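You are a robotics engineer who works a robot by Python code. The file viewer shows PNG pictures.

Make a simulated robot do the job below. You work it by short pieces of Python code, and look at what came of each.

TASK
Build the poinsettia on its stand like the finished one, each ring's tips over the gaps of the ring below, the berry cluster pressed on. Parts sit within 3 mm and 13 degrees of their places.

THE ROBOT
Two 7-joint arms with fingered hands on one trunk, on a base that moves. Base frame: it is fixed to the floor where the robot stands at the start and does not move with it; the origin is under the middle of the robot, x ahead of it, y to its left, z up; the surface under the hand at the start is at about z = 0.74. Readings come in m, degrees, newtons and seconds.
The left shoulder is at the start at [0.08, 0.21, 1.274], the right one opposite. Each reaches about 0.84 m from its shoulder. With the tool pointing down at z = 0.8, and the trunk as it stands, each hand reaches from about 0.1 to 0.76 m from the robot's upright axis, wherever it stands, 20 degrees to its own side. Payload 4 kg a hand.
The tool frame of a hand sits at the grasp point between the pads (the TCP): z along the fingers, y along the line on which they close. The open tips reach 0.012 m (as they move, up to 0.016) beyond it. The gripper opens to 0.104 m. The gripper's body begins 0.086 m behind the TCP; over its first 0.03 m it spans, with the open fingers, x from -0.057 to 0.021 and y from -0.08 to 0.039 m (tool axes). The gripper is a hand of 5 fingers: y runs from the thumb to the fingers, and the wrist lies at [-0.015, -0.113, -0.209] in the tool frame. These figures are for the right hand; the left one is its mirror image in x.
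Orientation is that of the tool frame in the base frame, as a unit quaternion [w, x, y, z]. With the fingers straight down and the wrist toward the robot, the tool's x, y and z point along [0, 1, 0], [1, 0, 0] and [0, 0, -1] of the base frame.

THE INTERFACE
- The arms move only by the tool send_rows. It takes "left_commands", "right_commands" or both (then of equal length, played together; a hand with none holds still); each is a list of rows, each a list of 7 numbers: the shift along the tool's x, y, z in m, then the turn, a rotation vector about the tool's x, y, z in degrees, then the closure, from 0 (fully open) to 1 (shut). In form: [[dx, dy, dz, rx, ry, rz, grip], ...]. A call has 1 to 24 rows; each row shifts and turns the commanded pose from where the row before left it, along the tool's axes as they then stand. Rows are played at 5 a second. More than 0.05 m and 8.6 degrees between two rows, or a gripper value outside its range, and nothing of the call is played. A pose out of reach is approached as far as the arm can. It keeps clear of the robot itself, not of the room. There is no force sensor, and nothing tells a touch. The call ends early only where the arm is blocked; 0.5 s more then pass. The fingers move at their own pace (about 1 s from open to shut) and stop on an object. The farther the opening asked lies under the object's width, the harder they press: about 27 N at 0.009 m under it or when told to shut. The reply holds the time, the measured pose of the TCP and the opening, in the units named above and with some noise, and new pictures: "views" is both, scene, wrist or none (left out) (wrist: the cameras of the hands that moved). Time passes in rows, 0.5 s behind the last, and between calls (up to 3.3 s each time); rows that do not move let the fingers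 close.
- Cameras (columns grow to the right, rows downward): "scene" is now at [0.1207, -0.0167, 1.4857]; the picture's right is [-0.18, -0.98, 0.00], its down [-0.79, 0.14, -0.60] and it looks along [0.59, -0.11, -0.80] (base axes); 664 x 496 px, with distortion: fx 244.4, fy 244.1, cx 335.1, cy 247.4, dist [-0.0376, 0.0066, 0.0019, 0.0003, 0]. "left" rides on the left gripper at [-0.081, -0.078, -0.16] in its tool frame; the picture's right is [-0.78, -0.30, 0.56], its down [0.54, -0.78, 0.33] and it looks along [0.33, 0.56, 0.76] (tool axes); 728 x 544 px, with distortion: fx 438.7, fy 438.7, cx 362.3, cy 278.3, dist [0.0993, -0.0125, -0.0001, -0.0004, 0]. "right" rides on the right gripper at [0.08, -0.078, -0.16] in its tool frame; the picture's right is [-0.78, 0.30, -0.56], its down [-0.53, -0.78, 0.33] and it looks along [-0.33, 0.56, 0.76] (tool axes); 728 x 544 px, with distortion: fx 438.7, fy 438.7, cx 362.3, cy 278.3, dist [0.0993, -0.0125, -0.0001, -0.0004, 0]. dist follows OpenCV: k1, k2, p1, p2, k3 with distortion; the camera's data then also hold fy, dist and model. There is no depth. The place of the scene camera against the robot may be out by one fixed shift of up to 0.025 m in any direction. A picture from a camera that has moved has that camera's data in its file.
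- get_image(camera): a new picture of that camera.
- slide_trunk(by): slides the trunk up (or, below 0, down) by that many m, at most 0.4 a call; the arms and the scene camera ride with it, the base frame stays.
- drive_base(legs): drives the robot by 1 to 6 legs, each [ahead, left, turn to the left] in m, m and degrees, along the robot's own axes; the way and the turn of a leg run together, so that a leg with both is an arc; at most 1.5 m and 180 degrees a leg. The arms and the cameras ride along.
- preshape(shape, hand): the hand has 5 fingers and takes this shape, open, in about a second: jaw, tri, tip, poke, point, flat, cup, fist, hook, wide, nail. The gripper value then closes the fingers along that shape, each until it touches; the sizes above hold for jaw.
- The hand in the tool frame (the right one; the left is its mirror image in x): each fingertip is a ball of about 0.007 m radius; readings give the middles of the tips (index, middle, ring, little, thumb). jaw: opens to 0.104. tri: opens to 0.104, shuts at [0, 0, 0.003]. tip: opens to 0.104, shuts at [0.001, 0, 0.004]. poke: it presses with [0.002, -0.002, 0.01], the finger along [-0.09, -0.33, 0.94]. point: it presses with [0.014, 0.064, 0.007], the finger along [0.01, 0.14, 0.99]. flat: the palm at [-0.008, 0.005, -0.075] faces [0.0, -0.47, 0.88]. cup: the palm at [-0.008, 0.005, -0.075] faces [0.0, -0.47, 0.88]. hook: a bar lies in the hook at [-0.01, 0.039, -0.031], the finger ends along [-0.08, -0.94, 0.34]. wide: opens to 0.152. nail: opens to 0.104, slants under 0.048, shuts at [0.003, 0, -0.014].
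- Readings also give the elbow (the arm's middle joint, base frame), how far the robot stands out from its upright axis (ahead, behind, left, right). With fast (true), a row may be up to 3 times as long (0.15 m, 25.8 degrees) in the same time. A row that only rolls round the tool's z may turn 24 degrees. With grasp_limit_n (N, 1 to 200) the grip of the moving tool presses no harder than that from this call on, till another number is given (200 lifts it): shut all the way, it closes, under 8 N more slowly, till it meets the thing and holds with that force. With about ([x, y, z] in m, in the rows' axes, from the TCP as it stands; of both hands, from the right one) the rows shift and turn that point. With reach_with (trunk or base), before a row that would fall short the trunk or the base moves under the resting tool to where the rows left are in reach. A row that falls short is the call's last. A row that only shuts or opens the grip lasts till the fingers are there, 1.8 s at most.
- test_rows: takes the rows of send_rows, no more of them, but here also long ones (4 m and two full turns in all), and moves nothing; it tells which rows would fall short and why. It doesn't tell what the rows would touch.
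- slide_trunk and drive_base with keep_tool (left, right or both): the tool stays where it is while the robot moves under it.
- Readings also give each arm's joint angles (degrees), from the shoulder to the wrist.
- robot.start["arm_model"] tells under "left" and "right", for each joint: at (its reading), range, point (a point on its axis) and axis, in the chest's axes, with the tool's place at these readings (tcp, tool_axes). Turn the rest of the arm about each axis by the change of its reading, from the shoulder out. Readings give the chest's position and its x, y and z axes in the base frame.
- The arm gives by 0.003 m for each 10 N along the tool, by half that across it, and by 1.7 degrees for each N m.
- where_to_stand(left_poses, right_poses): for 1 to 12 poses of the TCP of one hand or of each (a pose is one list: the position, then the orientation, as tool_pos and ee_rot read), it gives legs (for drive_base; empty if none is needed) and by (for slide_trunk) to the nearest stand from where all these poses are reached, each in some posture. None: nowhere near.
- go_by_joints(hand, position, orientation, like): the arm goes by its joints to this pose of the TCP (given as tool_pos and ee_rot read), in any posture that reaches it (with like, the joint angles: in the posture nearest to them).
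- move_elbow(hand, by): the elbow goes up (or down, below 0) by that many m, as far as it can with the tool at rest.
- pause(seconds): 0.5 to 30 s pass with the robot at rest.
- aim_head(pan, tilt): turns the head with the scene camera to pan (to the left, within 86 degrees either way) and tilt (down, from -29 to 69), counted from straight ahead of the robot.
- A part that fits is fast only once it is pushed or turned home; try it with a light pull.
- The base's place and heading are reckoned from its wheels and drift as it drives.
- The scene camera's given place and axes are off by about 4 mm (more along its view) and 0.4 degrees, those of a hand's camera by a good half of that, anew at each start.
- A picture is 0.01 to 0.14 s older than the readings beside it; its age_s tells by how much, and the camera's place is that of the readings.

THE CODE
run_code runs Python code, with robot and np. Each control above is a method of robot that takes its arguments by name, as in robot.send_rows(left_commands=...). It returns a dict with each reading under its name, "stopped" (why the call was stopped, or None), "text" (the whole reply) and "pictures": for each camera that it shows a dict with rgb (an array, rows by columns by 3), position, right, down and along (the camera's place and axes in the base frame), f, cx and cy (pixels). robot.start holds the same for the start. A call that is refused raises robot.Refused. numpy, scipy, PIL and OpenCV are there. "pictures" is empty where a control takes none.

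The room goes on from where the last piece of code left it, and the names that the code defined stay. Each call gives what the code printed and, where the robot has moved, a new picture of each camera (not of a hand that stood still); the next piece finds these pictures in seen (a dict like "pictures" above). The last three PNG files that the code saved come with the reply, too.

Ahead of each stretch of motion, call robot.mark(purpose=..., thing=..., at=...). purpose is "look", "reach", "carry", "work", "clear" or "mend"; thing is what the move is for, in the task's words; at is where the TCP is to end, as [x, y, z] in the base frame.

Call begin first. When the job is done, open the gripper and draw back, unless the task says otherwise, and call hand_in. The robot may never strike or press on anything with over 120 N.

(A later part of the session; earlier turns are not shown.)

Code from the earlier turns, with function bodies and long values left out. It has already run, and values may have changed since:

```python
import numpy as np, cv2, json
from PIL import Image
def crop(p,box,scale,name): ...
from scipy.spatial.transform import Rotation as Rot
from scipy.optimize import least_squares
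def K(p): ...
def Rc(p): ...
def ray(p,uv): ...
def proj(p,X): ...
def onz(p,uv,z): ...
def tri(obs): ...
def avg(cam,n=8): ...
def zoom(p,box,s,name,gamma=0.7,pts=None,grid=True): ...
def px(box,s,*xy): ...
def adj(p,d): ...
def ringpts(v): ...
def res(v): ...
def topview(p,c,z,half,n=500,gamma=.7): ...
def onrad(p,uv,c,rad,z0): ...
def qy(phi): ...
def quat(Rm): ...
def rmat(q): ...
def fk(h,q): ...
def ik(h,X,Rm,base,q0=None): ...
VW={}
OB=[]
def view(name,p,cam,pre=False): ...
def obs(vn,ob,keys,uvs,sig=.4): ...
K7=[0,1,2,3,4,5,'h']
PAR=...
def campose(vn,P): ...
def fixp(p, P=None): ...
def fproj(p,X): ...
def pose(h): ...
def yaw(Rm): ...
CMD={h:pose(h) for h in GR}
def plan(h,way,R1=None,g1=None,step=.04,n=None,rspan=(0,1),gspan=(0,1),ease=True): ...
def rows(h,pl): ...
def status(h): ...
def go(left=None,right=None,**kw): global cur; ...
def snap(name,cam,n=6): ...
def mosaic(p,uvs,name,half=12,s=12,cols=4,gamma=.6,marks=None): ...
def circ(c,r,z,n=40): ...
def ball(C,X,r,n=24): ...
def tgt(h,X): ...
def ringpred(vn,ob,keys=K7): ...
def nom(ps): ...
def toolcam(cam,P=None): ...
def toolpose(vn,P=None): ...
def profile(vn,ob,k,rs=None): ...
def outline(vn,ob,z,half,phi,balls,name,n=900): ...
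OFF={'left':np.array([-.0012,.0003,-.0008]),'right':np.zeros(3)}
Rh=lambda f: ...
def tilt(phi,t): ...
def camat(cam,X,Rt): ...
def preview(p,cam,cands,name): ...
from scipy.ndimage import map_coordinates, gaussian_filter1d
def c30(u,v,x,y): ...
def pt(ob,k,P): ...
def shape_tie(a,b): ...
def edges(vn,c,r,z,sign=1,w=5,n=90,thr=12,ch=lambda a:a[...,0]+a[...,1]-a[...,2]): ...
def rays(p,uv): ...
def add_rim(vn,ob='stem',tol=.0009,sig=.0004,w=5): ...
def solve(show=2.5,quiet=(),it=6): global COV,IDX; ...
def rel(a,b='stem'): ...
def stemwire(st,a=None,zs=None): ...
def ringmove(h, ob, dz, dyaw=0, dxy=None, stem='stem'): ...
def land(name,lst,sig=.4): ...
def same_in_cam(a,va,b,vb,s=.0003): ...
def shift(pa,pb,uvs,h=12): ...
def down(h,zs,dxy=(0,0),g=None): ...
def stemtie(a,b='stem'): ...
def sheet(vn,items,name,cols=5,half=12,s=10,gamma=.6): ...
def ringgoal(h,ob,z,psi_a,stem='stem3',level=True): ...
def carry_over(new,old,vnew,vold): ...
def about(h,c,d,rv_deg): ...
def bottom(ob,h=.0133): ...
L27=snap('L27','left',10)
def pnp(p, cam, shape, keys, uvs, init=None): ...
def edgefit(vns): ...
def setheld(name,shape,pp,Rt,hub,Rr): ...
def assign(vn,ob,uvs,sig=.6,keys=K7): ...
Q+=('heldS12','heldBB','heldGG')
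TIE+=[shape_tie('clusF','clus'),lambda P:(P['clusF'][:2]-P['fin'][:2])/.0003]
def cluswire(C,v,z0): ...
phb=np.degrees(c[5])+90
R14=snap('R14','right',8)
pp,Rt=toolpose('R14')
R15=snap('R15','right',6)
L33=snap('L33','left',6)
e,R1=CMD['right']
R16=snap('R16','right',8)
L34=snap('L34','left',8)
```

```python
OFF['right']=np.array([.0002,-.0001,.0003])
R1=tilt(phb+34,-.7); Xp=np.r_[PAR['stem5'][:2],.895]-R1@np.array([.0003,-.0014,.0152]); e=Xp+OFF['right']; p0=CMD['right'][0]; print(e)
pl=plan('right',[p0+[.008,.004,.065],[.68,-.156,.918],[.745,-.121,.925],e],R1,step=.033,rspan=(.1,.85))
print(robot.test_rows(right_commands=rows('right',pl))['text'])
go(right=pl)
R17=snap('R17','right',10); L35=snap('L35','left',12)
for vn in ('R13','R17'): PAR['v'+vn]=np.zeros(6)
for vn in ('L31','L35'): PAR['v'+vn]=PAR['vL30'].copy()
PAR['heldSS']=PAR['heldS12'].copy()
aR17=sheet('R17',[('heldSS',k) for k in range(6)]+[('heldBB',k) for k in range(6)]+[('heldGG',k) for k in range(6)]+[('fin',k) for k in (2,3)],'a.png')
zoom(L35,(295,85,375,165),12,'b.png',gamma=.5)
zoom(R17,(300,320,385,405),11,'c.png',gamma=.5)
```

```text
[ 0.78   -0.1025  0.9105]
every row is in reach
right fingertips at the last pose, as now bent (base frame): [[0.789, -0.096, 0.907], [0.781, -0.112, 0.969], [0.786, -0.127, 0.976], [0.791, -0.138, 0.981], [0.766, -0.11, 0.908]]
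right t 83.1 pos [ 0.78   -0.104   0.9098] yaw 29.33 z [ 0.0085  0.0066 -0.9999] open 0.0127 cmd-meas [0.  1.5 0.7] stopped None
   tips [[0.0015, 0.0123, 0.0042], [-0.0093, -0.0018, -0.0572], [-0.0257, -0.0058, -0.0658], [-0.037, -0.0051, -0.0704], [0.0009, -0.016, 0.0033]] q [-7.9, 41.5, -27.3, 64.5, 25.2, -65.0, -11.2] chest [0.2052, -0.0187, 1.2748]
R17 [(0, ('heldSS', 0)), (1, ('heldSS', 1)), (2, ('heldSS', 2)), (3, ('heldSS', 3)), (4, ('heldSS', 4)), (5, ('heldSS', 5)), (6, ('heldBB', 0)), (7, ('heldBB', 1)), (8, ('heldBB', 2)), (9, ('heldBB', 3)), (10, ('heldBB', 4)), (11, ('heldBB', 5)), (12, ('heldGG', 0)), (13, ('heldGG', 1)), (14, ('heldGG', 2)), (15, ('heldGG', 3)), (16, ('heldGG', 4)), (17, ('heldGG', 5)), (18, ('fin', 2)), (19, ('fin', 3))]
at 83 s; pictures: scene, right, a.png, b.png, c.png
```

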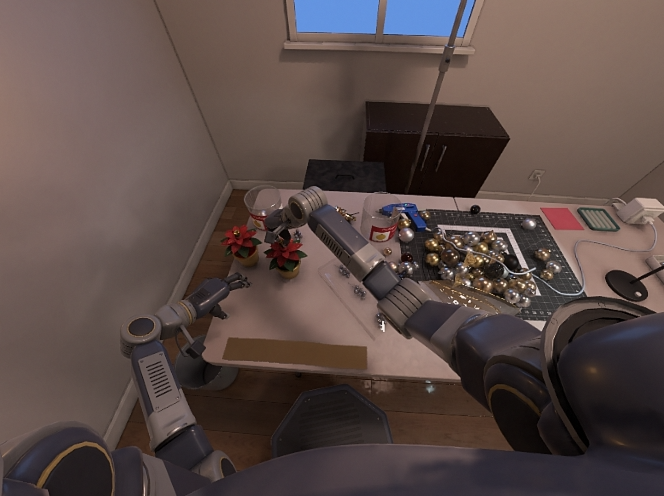

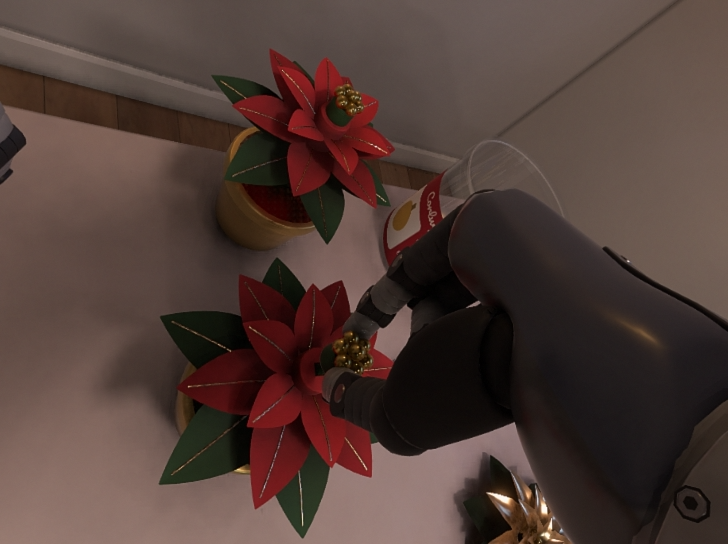

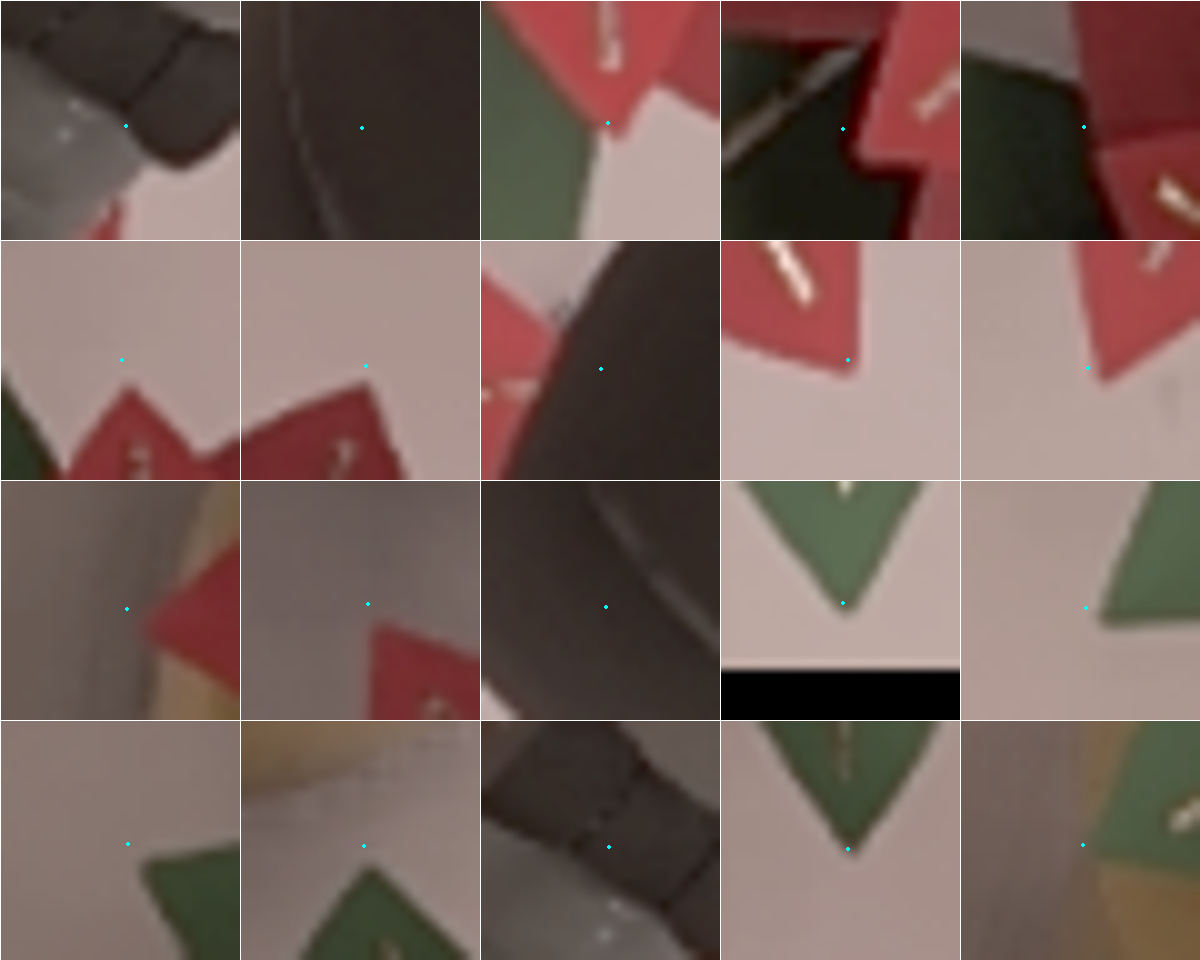

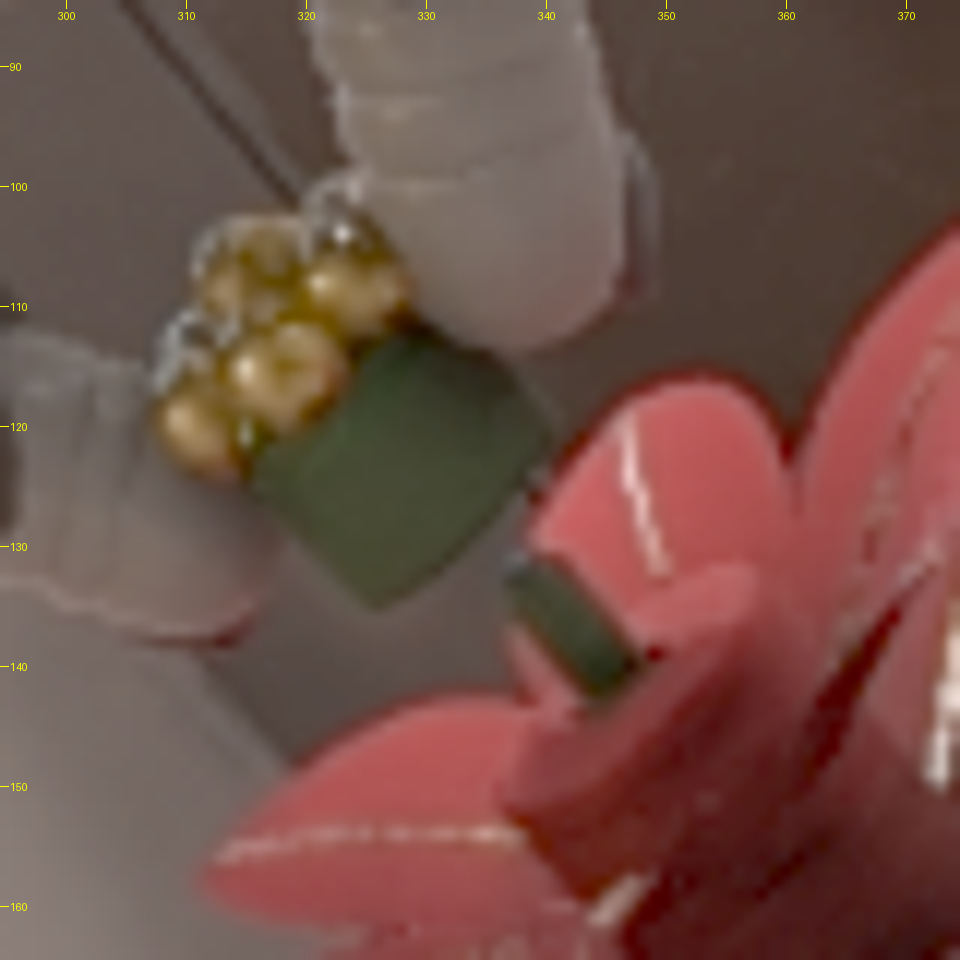

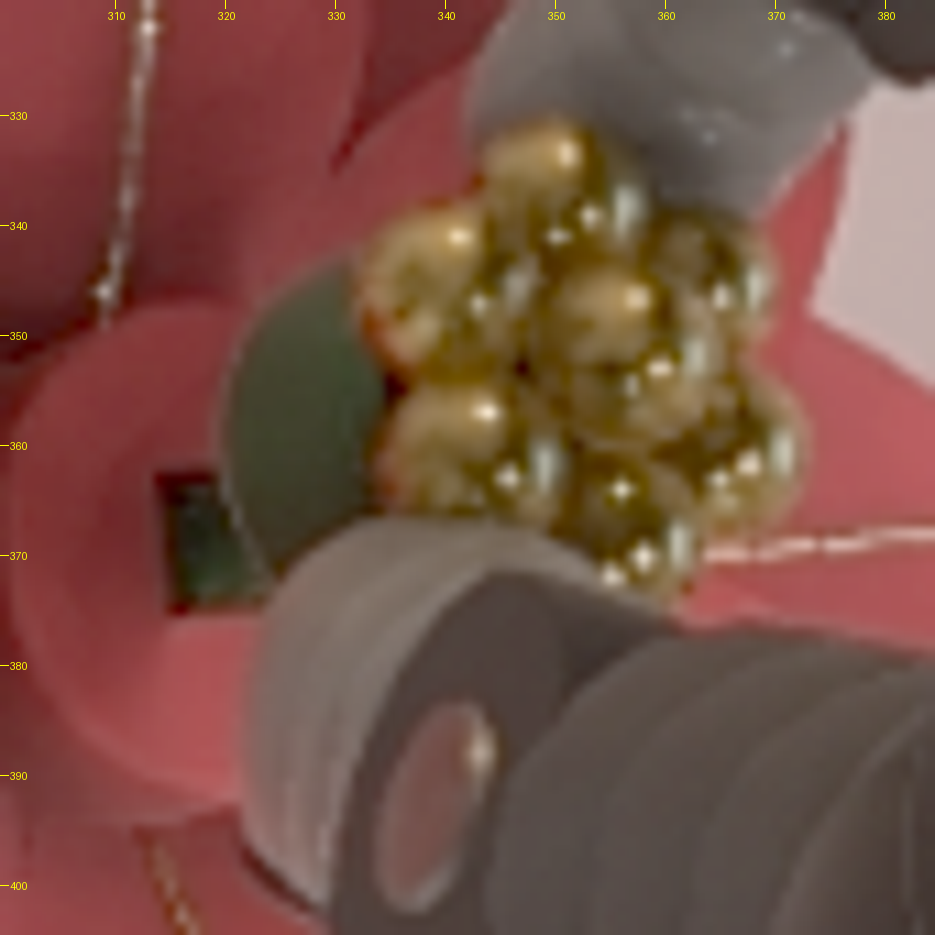

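```python
aR17((616,144),(855,161),(1098,152),(130,381),(369,378),(858,380),(1101,386),(141,630),(372,621),(846,619),(1098,627),(137,863),(369,861),(852,861),(1094,859))
_ptA=pt
def pt(ob,k,P):
    if k=='b':
        v=P[ob]; return _ptA(ob,'h',P)-.0180*(Rot.from_rotvec([v[6],v[7],0]).apply([0,0,1.]) if len(v)>6 else np.array([0,0,1.]))
    return _ptA(ob,k,P)
c=PAR['clus']; PAR['heldC']=np.array([.7786,-.1035,.909,.9126,c[4],c[5]+np.radians(34),0,0])
assign('R17','heldC',px((300,320),11,(549,200),(697,288),(728,452),(615,530),(465,468),(445,288),(622,353)),.5)
assign('L35','heldC',px((295,85),12,(207,427),(288,378),(355,290)),.6,keys=[2,3,4])
obs('L35','heldC',['h'],px((295,85),12,(253,270)),.6); obs('L35','heldC',['b'],px((295,85),12,(468,522)),.3)
obs('L35','stem5',['top'],[(339.4,133.6)],.4)
obs('L27','clus',['b'],px((612,105),14,(492,567)),.5)
TIE+=[shape_tie('heldC','clus'),shape_tie('heldSS','small'),lambda P:(P['vL35']-P['vL30'])/np.repeat([.0003,.001],3)]
a35=sheet('L35',[('heldSS',k) for k in (0,1,2,5)]+[('heldBB',k) for k in (0,4,5)]+[('heldGG',k) for k in (2,3)]+[('berryG1','c')],'a.png')
aR13=sheet('R13',[('heldSS',k) for k in (0,1,2,4,5)]+[('stem5','top')]+[('heldBB',k) for k in (0,1,2,4,5)]+[('heldGG',k) for k in (0,3,4,5)],'b.png')
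```

```text
R17 4 [0.1 2.3]
R17 5 [-0.7  2.2]
R17 0 [-1.2  3.5]
R17 1 [-1.6  5.4]
R17 2 [-1.3  3.2]
R17 3 [-1.5  2.7]
R17 h [0. 3.]
L35 4 [ 2.6 -1.7]
L35 3 [ 2.  -1.4]
L35 2 [ 3.3 -1.7]
L35 [(0, ('heldSS', 0)), (1, ('heldSS', 1)), (2, ('heldSS', 2)), (3, ('heldSS', 5)), (4, ('heldBB', 0)), (5, ('heldBB', 4)), (6, ('heldBB', 5)), (7, ('heldGG', 2)), (8, ('heldGG', 3)), (9, ('berryG1', 'c'))]
R13 [(0, ('heldSS', 0)), (1, ('heldSS', 1)), (2, ('heldSS', 2)), (3, ('heldSS', 4)), (4, ('heldSS', 5)), (5, ('stem5', 'top')), (6, ('heldBB', 0)), (7, ('heldBB', 1)), (8, ('heldBB', 2)), (9, ('heldBB', 4)), (10, ('heldBB', 5)), (11, ('heldGG', 0)), (12, ('heldGG', 3)), (13, ('heldGG', 4)), (14, ('heldGG', 5))]
at 83 s; pictures: a.png, b.png
```

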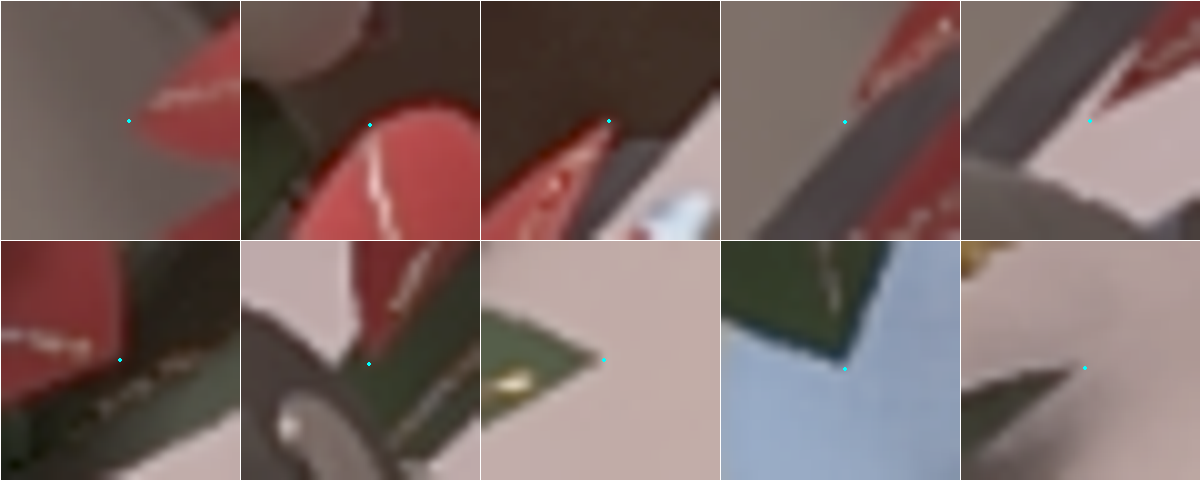

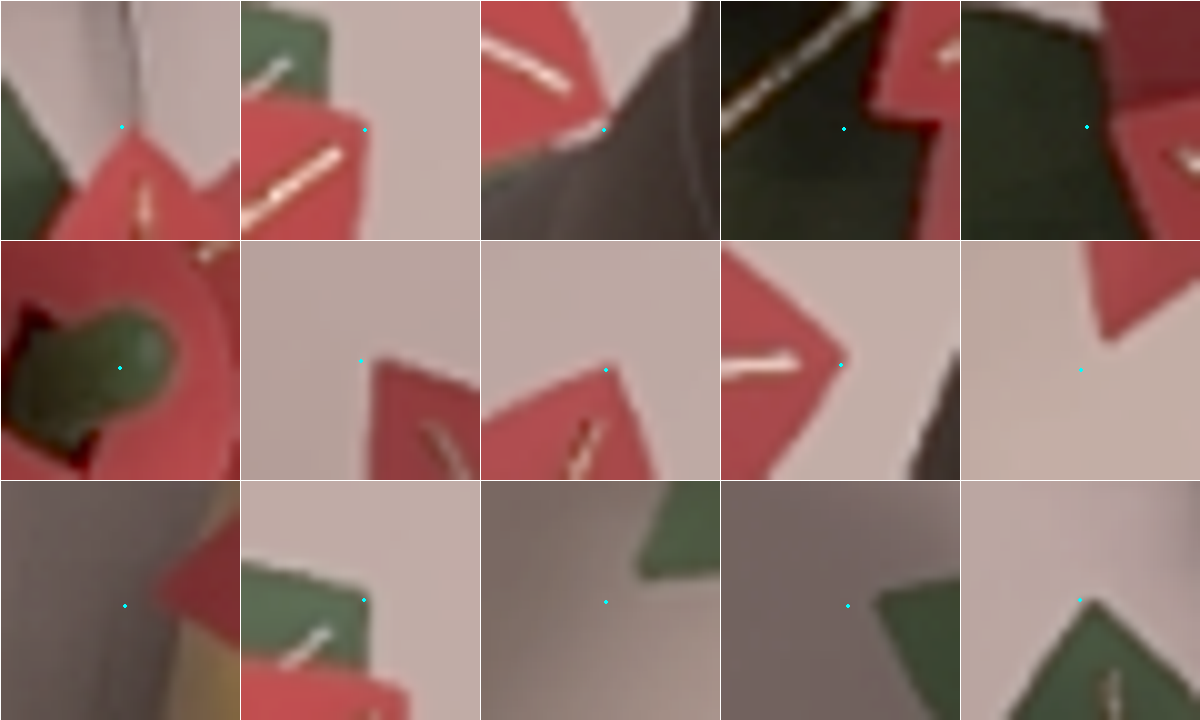

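```python
a35((130,122),(614,116),(843,120),(1090,124),(122,360),(364,367),(603,358),(844,368),(1084,367),sig=.45)
aR13((133,123),(371,121),(613,117),(866,112),(1109,116),(130,349),(373,355),(615,360),(853,355),(1105,348),(152,594),(371,591),(635,582),(871,596),(1092,596))
Q+=('clusF','berryFi','berryFt','clus')
solve(quiet=[q for q in Q if q not in('heldBB','heldGG')]); rel('heldC','stem5'); print('bottom',(pt('heldC','b',PAR)-np.r_[PAR['stem5'][:2],0])*1000); print(toolpose('R17')[0],CMD['right'][0])
def cwire(C,ob):
    v=PAR[ob]; Rr=Rot.from_rotvec([v[6],v[7],0]); b=pt(ob,'b',PAR)
    return np.vstack([fproj(C,np.array([pt(ob,k,PAR) for k in K7]))]+[fproj(C,b+Rr.apply(circ((0,0),.0082,z,36))) for z in (0,.011)]+[fproj(C,b)])
def pinwire(C): s=PAR['stem5']; return fproj(C,np.array([[s[0],s[1],z] for z in np.arange(.881,.8911,.002)]))
C=campose('L35',PAR); zoom(C,(295,85,375,165),12,'b.png',gamma=.5,pts=np.vstack([cwire(C,'heldC'),pinwire(C)]))
C=campose('R17',PAR); zoom(C,(300,320,385,405),11,'c.png',gamma=.5,pts=np.vstack([cwire(C,'heldC'),pinwire(C)]))
```

```text
chi2 845.1 1252
heldBB [ 0.7788 -0.103   0.8645  0.8667  0.0622  0.5321  0.002  -0.0019] sd [0.3 0.2 0.4 0.4 0.1 1.1 2.  1.5] 30.5
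heldGG [ 0.7788 -0.103   0.8446  0.8527  0.0743 -1.044   0.0026  0.0009] sd [0.3 0.2 0.4 0.4 0.1 1.  1.4 1.5] -59.8
stem5 [ 0.7788 -0.1028  0.8068  0.8389  0.8885 -0.5286  0.0029] sd [ 0.3  0.2  0.6  0.5  0.4 35.4  0.1] -30.3
heldSS [ 0.7785 -0.1026  0.882   0.8808  0.0442 -0.0196  0.0013 -0.0002] sd [0.3 0.2 0.4 0.4 0.1 1.9 3.8 4.3] -1.1
heldC [ 0.7799 -0.1017  0.9094  0.9124  0.0072 -1.0574 -0.0459  0.0355] sd [ 0.3  0.3  0.5  0.5  0.1 14.  19.8 20.3] -60.6
  res ('L16', 'heldG', 0) [-0.9365  1.0823]
  res ('L3', 'green', 1) [-0.5251 -1.0187]
  res ('L32', 'clus', 1) [-1.6162  1.0033]
  res ('L35', 'heldC', 'h') [-0.0394  2.0687]
  res ('R17', 'heldC', 1) [-0.0773  1.8417]
heldC - stem mm [1.13 1.15] sd [0.23 0.17] hub top over pin ball 23.9 tilt [-2.63  2.03]
bottom [  0.4905   0.3245 894.4613]
[ 0.7811 -0.1021  0.9101] [ 0.78   -0.1025  0.9105]
at 83 s; pictures: b.png, c.png
```

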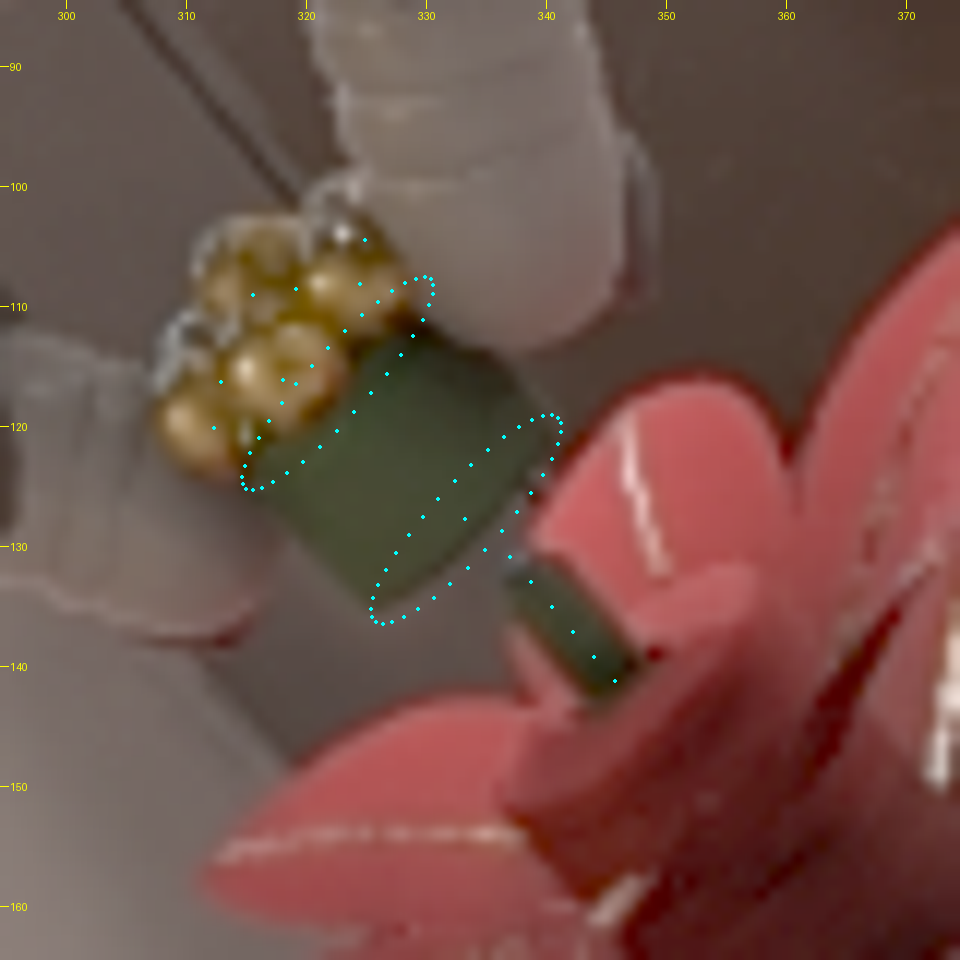

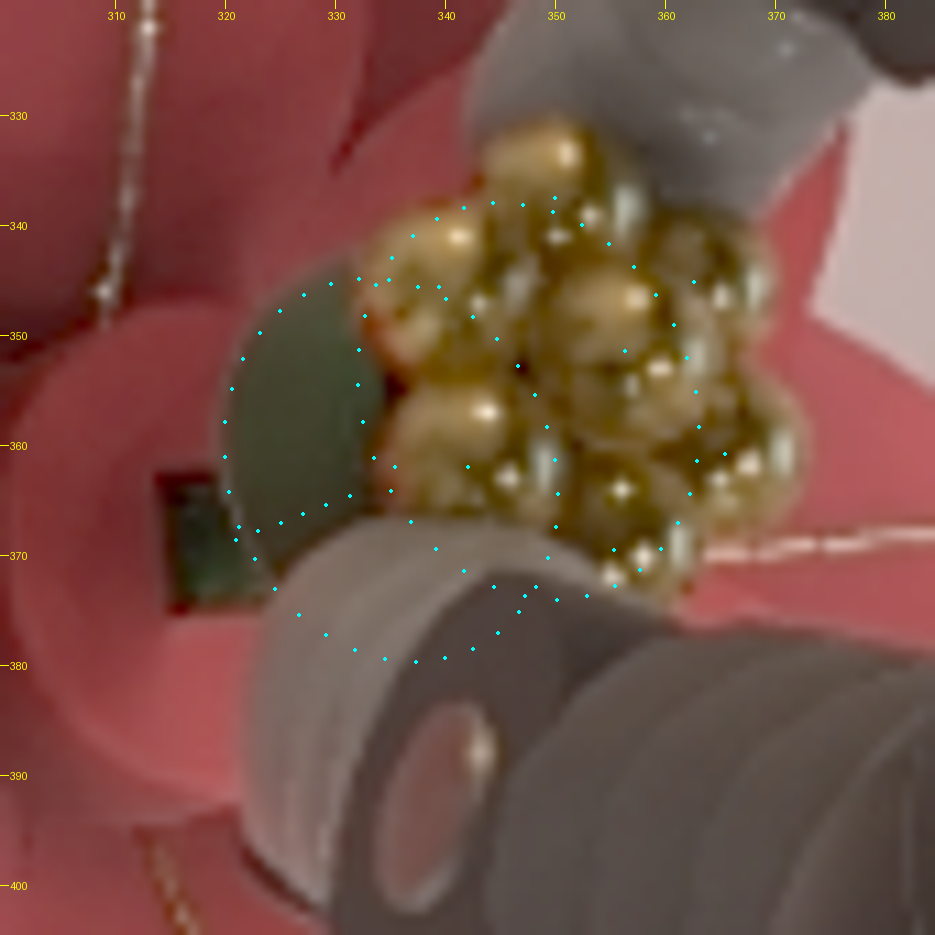

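```python
def trace(p,c,angs,r0,r1,ch):
    im=ch(p['rgb'].astype(float)); o=[]
    for a in np.radians(angs):
        s=np.arange(r0,r1,.1); q=np.array(c)+s[:,None]*[np.cos(a),np.sin(a)]
        g=gaussian_filter1d(map_coordinates(im,[q[:,1],q[:,0]],order=1),5,order=1); o.append(q[5+np.argmax(g[5:-5])])
    return np.array(o)
red=lambda a:a[...,0]
E17=trace(R17,(335,361),range(150,236,7),11,21,red); E14=trace(R14,(338,359),range(90,236,8),11,22,red)
E35=trace(L35,(328,122),range(5,95,8),5,15,lambda a:a[...,0]+a[...,2]-1.5*a[...,1]); E27=trace(L27,(643,138),range(10,130,8),6,19,red)
PAR['base']=np.array([.0082,.018])
def base_tie(vn,ob,E,sig=.00015):
    n=rays(VW[vn][0],E)
    def t(P):
        C=campose(vn,P); v=P[ob]; ax=Rot.from_rotvec([v[6],v[7],0]).apply([0,0,1.]) if len(v)>6 else np.array([0,0,1.]); b=_ptA(ob,'h',P)-P['base'][1]*ax
        d=n@Rc(C).T; d/=np.linalg.norm(d,axis=1)[:,None]; X=C['position']+d*(((b-C['position'])@ax)/(d@ax))[:,None]; w=X-b; r=np.linalg.norm(w,axis=1); u=w/r[:,None]
        tg=np.cross(ax,u); nn=np.cross(tg,d); nn/=np.linalg.norm(nn,axis=1)[:,None]
        return (r-P['base'][0])*np.abs((u*nn).sum(1))/sig
    return t
def pt(ob,k,P):
    if k=='b':
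        v=P[ob]; return _ptA(ob,'h',P)-P['base'][1]*(Rot.from_rotvec([v[6],v[7],0]).apply([0,0,1.]) if len(v)>6 else np.array([0,0,1.]))
    return _ptA(ob,k,P)
TIE+=[base_tie('R17','heldC',E17),base_tie('R14','clus',E14),base_tie('L35','heldC',E35,.0003),base_tie('L27','clus',E27,.0003)]
OB[:]=[o if o[:3]!=('L35','heldC','b') else o[:4]+(.5,) for o in OB]
Q+=('heldSS',)
solve(quiet=Q); rel('heldC','stem5'); print('bottom',(pt('heldC','b',PAR)-np.r_[PAR['stem5'][:2],0])*1000)
C=campose('L35',PAR); zoom(C,(295,85,375,165),12,'b.png',gamma=.5,pts=np.vstack([cwire(C,'heldC'),pinwire(C),E35]))
C=campose('R17',PAR); zoom(C,(300,320,385,405),11,'c.png',gamma=.5,pts=np.vstack([cwire(C,'heldC'),pinwire(C),E17]))
```

```text
chi2 979.4 1309
stem5 [ 0.7788 -0.1028  0.8069  0.8389  0.8885 -0.5287  0.0029] sd [ 0.3  0.2  0.6  0.5  0.4 35.4  0.1] -30.3
heldC [ 0.7796 -0.1018  0.9096  0.9131  0.0072 -1.0471 -0.0089 -0.0132] sd [ 0.3  0.3  0.4  0.5  0.1 13.7  9.9 12.6] -60.0
base [0.0083 0.0183] sd [0.1 0.2] 
  res ('L16', 'heldG', 0) [-0.9259  1.0835]
  res ('L3', 'green', 1) [-0.5243 -1.0213]
  res ('L32', 'clus', 1) [-1.647   1.0249]
  res ('R17', 'heldC', 1) [-0.4837  2.0411]
heldC - stem mm [0.78 1.03] sd [0.24 0.18] hub top over pin ball 24.6 tilt [-0.51 -0.76]
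bottom [  1.0187   0.8659 894.825 ]
at 83 s; pictures: b.png, c.png
```

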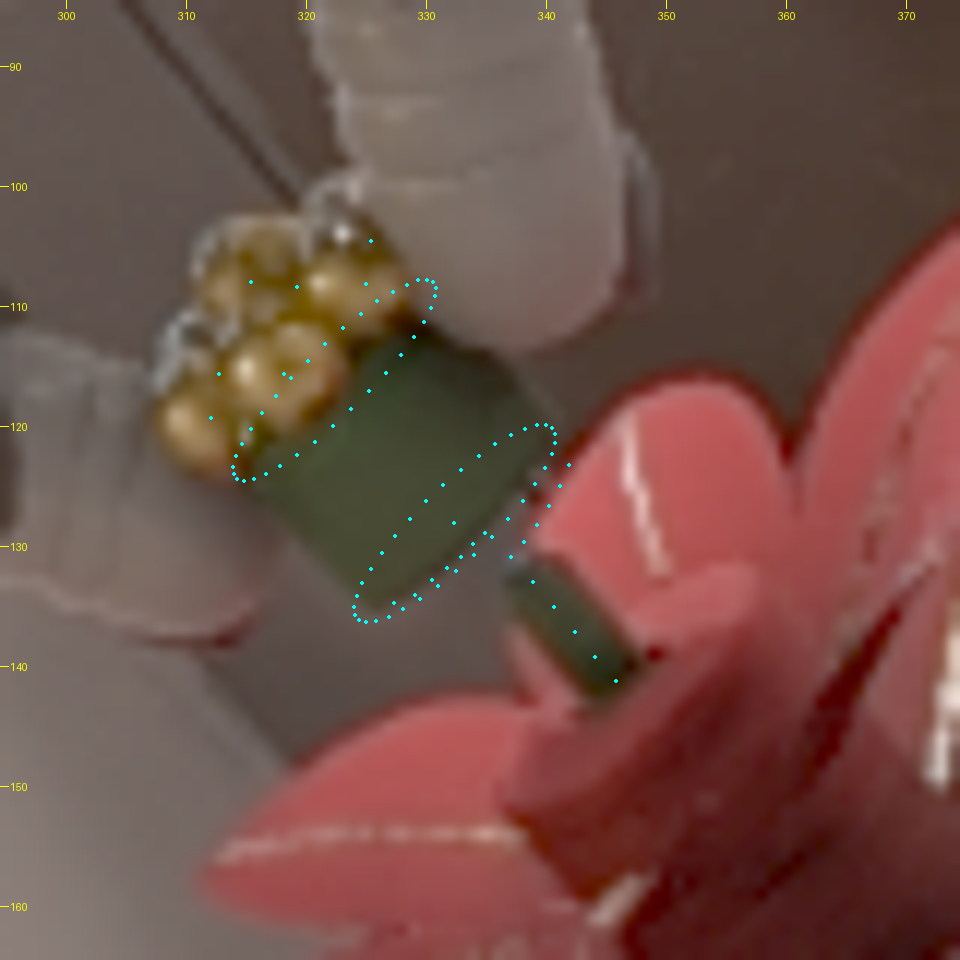

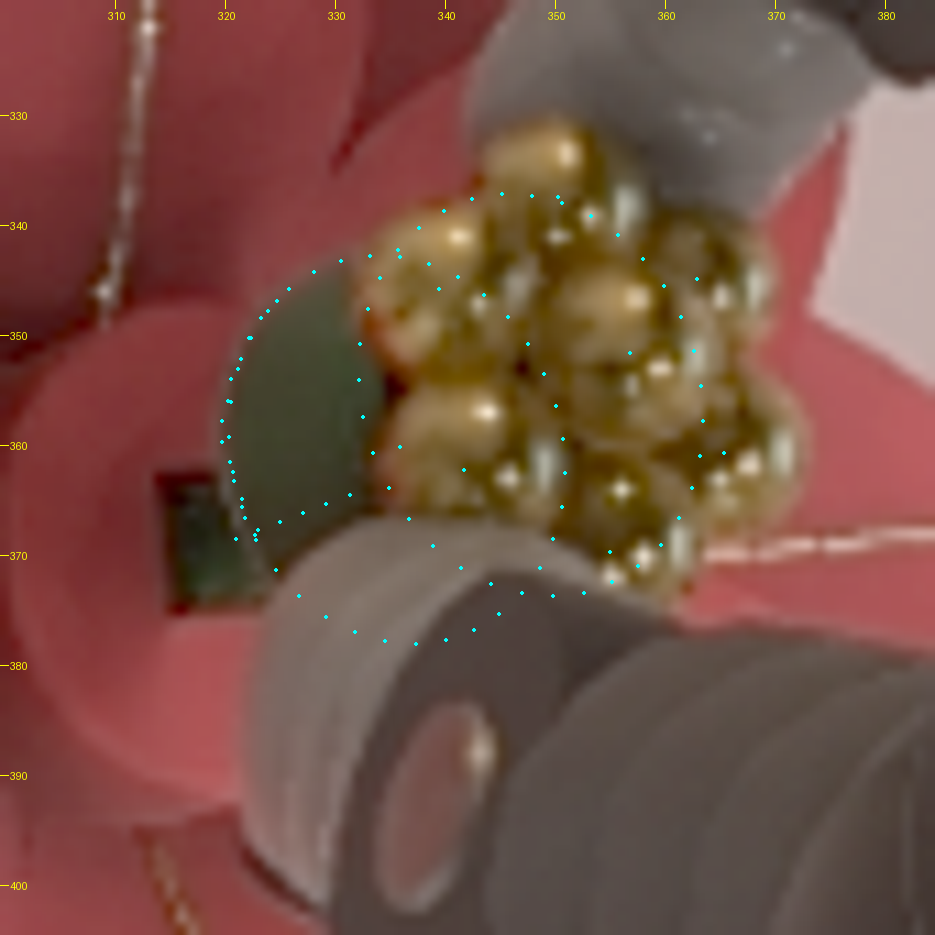

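```python
go(right=down('right',[1,2.5,3.7],(-.0008,-.0008)))
R18=snap('R18','right',10); L36=snap('L36','left',12)
print('in hand',shift(R17,R18,[(350,350),(335,358)]))
sl=shift(L35,L36,[(318,112),(322,122),(375,150),(440,150)],h=9); print('left view',sl)
FP=[(168,318),(167,481),(278,266),(303,530),(243,281),(184,387),(257,501),(369,470)]
def relocate(vnew,vold,pts3,pold=None):
    # new camera place from tracked fixed points
    Co=campose(vold,PAR); PAR['v'+vnew]=PAR['v'+vold].copy(); Cn=campose(vnew,PAR); uo=fproj(Co,pts3); un=fproj(Cn,pts3); meas=[]
    for a,b in zip(uo,un):
        h=9;m=5; ia,ib=np.round(a).astype(int),np.round(b).astype(int)
        f=lambda p,c,mm:cv2.resize(np.pad(p['rgb'],((30,30),(30,30),(0,0)),mode='edge')[c[1]+30-h-mm:c[1]+30+h+mm,c[0]+30-h-mm:c[0]+30+h+mm].astype(np.float32),None,fx=8,fy=8,interpolation=cv2.INTER_CUBIC)
        _,mx,_,l=cv2.minMaxLoc(cv2.matchTemplate(f(Cn,ib,m),f(Co,ia,0),cv2.TM_CCOEFF_NORMED)); meas.append(a+(ib-ia)+np.array(l)/8-m)
    meas=np.array(meas)
    def r(x): 
        P={**PAR,'v'+vnew:x}; return np.r_[(fproj(campose(vnew,P),pts3)-meas).ravel()/.2,(x-PAR['v'+vold])/np.repeat([.001,.0012],3)]
    s=least_squares(r,PAR['v'+vnew],x_scale=.001,loss='soft_l1'); PAR['v'+vnew]=s.x; print('track res',np.abs(s.fun[:-6]).mean()*.2)
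P3=np.array([pt('heldGG',k,PAR) for k in (1,2,3,4)]+[pt('heldBB',k,PAR) for k in (0,2,3,5)]+[pt('fin',2,PAR),pt('fin',4,PAR)])
relocate('R18','R17',P3)
def cl_now(vn,v0='R17'):
    Ca,Cb=campose(v0,PAR),campose(vn,PAR); Rr=Rc(Cb)@Rc(Ca).T; b=Cb['position']+Rr@(pt('heldC','b',PAR)-Ca['position']); print(vn,'bottom, if unmoved in hand',(b-np.r_[PAR['stem5'][:2],PAR['heldSS'][3]])*1000); return b
b=cl_now('R18'); C=campose('L35',PAR); print('left view predicted shift',fproj(C,b)-fproj(C,pt('heldC','b',PAR)))
zoom(L36,(295,85,375,165),12,'b.png',gamma=.5,pts=pinwire(C))
```

```text
right t 83.8 pos [ 0.7797 -0.1036  0.9083] yaw 29.17 z [ 0.0095  0.0083 -0.9999] open 0.0127 cmd-meas [-0.5  0.3 -1.5] stopped None
   tips [[0.0015, 0.0123, 0.0042], [-0.0093, -0.0018, -0.0572], [-0.0257, -0.0058, -0.0658], [-0.037, -0.0051, -0.0704], [0.0009, -0.016, 0.0033]] q [-7.7, 41.0, -27.4, 64.5, 25.1, -64.5, -11.5] chest [0.2051, -0.0187, 1.2748]
in hand [(0.0, 0.0, 1.0), (0.0, 0.0, 1.0)]
left view [(4.875, 2.875, 0.81), (4.875, 3.125, 0.94), (0.125, -0.125, 0.98), (0.125, 0.125, 0.99)]
track res 0.04988778685696929
R18 bottom, if unmoved in hand [ 0.373  -0.323  10.2884]
left view predicted shift [[4.5449 2.6002]]
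at 84 s; pictures: scene, right, b.png
```

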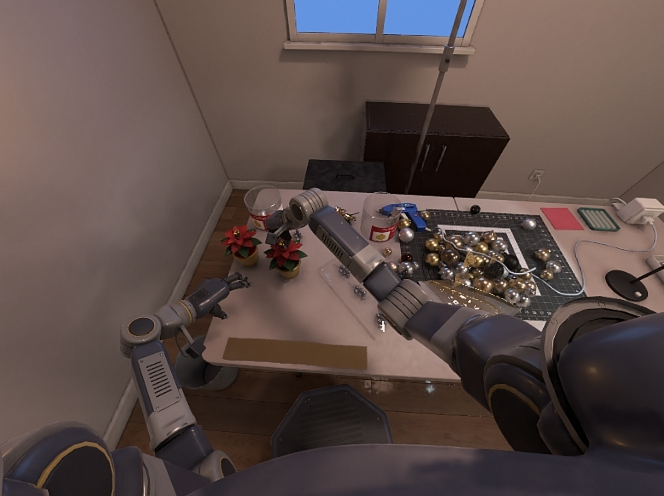

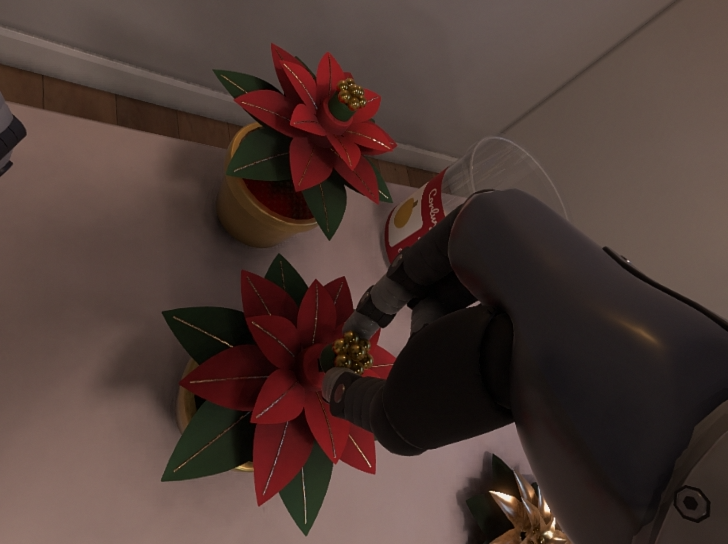

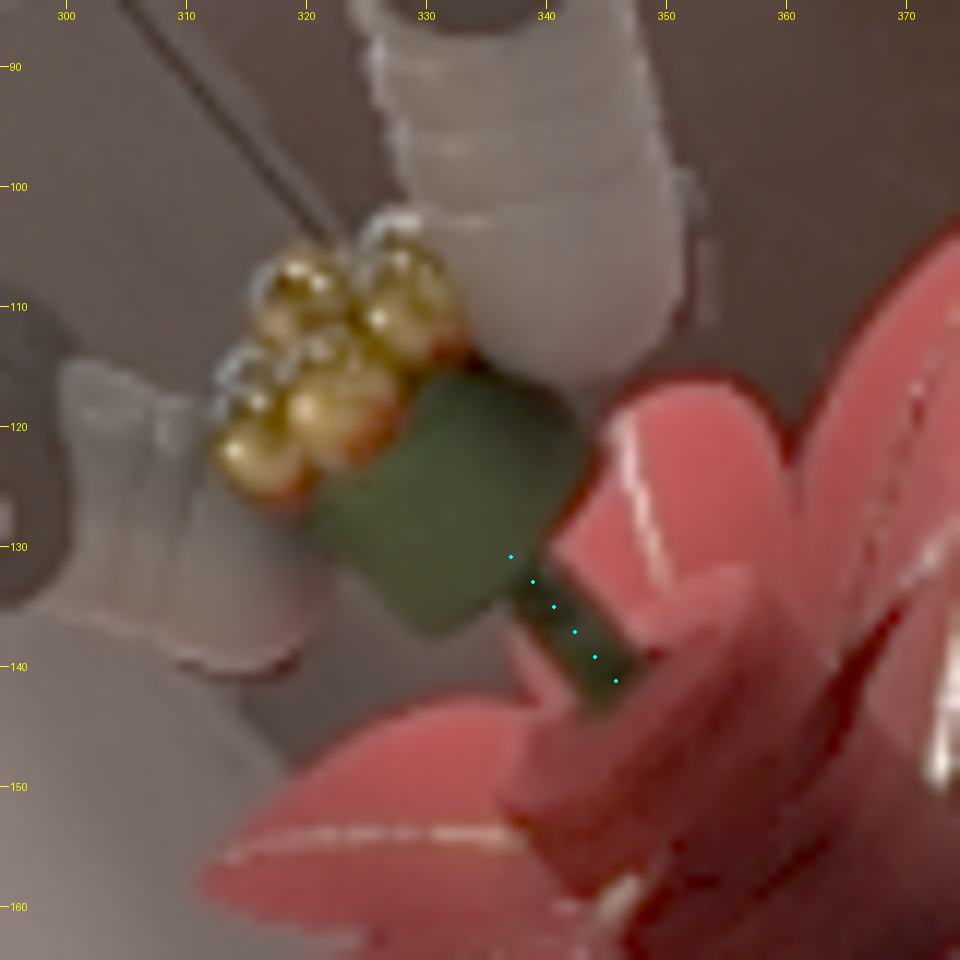

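```python
go(right=down('right',[1,2.2,3.4,4.5],(-.0002,.00025)))
R19=snap('R19','right',8); L37=snap('L37','left',10)
print('in hand',shift(R17,R19,[(350,350),(335,358)])); print('left view',shift(L36,L37,[(323,115),(327,125),(375,150),(440,150)],h=9))
relocate('R19','R18',P3); b=cl_now('R19')
zoom(L37,(295,85,375,165),12,'b.png',gamma=.5,pts=pinwire(C))
```

```text
right t 84.9 pos [ 0.7779 -0.1033  0.9025] yaw 29.17 z [ 0.0095  0.0083 -0.9999] open 0.0127 cmd-meas [ 1.1  0.2 -0.2] stopped None
   tips [[0.0015, 0.0123, 0.0042], [-0.0093, -0.0018, -0.0572], [-0.0257, -0.0058, -0.0658], [-0.037, -0.0051, -0.0704], [0.0009, -0.016, 0.0033]] q [-7.8, 40.7, -27.4, 64.2, 25.0, -63.8, -11.6] chest [0.2052, -0.0187, 1.2748]
in hand [(-0.125, -0.125, 0.96), (-0.125, 0.0, 0.97)]
left view [(4.25, 5.125, 0.84), (4.5, 5.25, 0.94), (0.0, 0.0, 0.96), (0.0, -0.125, 0.99)]
track res 0.051843897538647356
R19 bottom, if unmoved in hand [-0.1592  0.3171  5.9043]
at 85 s; pictures: scene, right, b.png
```

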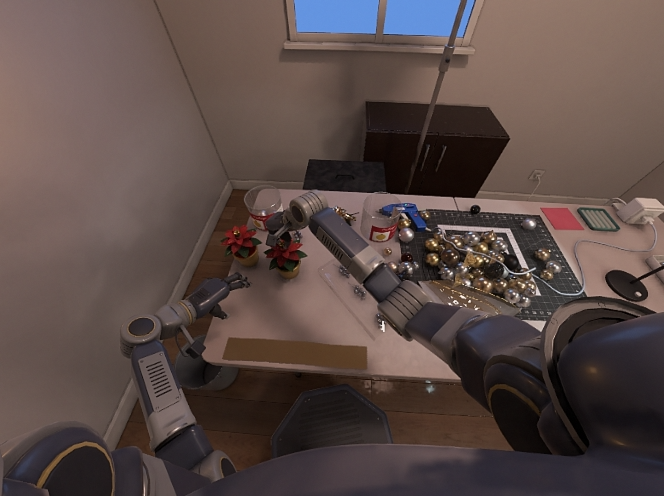

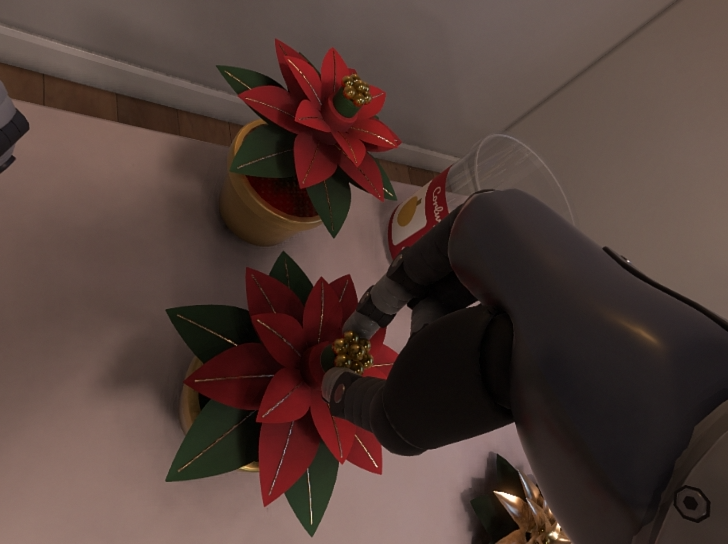

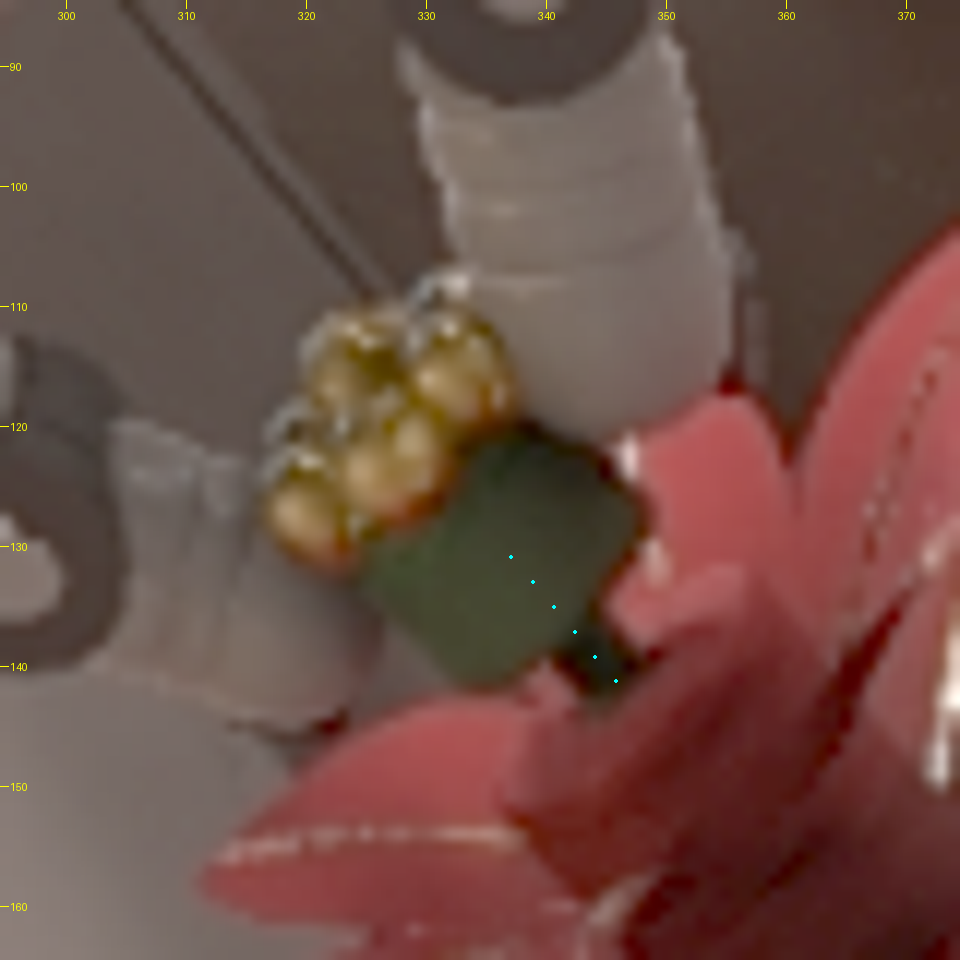

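```python
robot.mark(purpose="work",thing="berry cluster",at=[0.779,-0.103,0.896])
go(right=down('right',[.3,1.5,3,4.5,6,7.2,8]),grasp_limit_n=18)
R20=snap('R20','right',8); L38=snap('L38','left',10)
print('in hand',shift(R19,R20,[(350,350),(335,358)])); print('left view',shift(L37,L38,[(375,150),(440,150)],h=9))
relocate('R20','R19',P3); b=cl_now('R20')
zoom(L38,(295,85,375,165),12,'b.png',gamma=.5,pts=pinwire(C)); zoom(R20,(300,320,385,405),11,'c.png',gamma=.5)
```

```text
right t 86.3 pos [ 0.7788 -0.1034  0.8969] yaw 29.07 z [ 0.014   0.008  -0.9999] open 0.0104 cmd-meas [ 0.2  0.3 -2.6] stopped None
   tips [[0.001, 0.0112, 0.0034], [-0.009, -0.0027, -0.0593], [-0.0251, -0.0039, -0.066], [-0.0377, -0.0055, -0.0706], [0.0005, -0.0146, 0.0031]] q [-7.9, 40.4, -27.4, 63.3, 25.0, -62.6, -11.9] chest [0.2048, -0.0189, 1.2748]
in hand [(1.375, -0.75, 0.9), (1.125, -1.125, 0.89)]
left view [(-0.125, 0.125, 0.97), (-0.625, 0.625, 0.98)]
track res 0.05708637796845295
R20 bottom, if unmoved in hand [ 0.4022  0.5846 -0.4579]
at 86 s; pictures: scene, right, b.png, c.png
```

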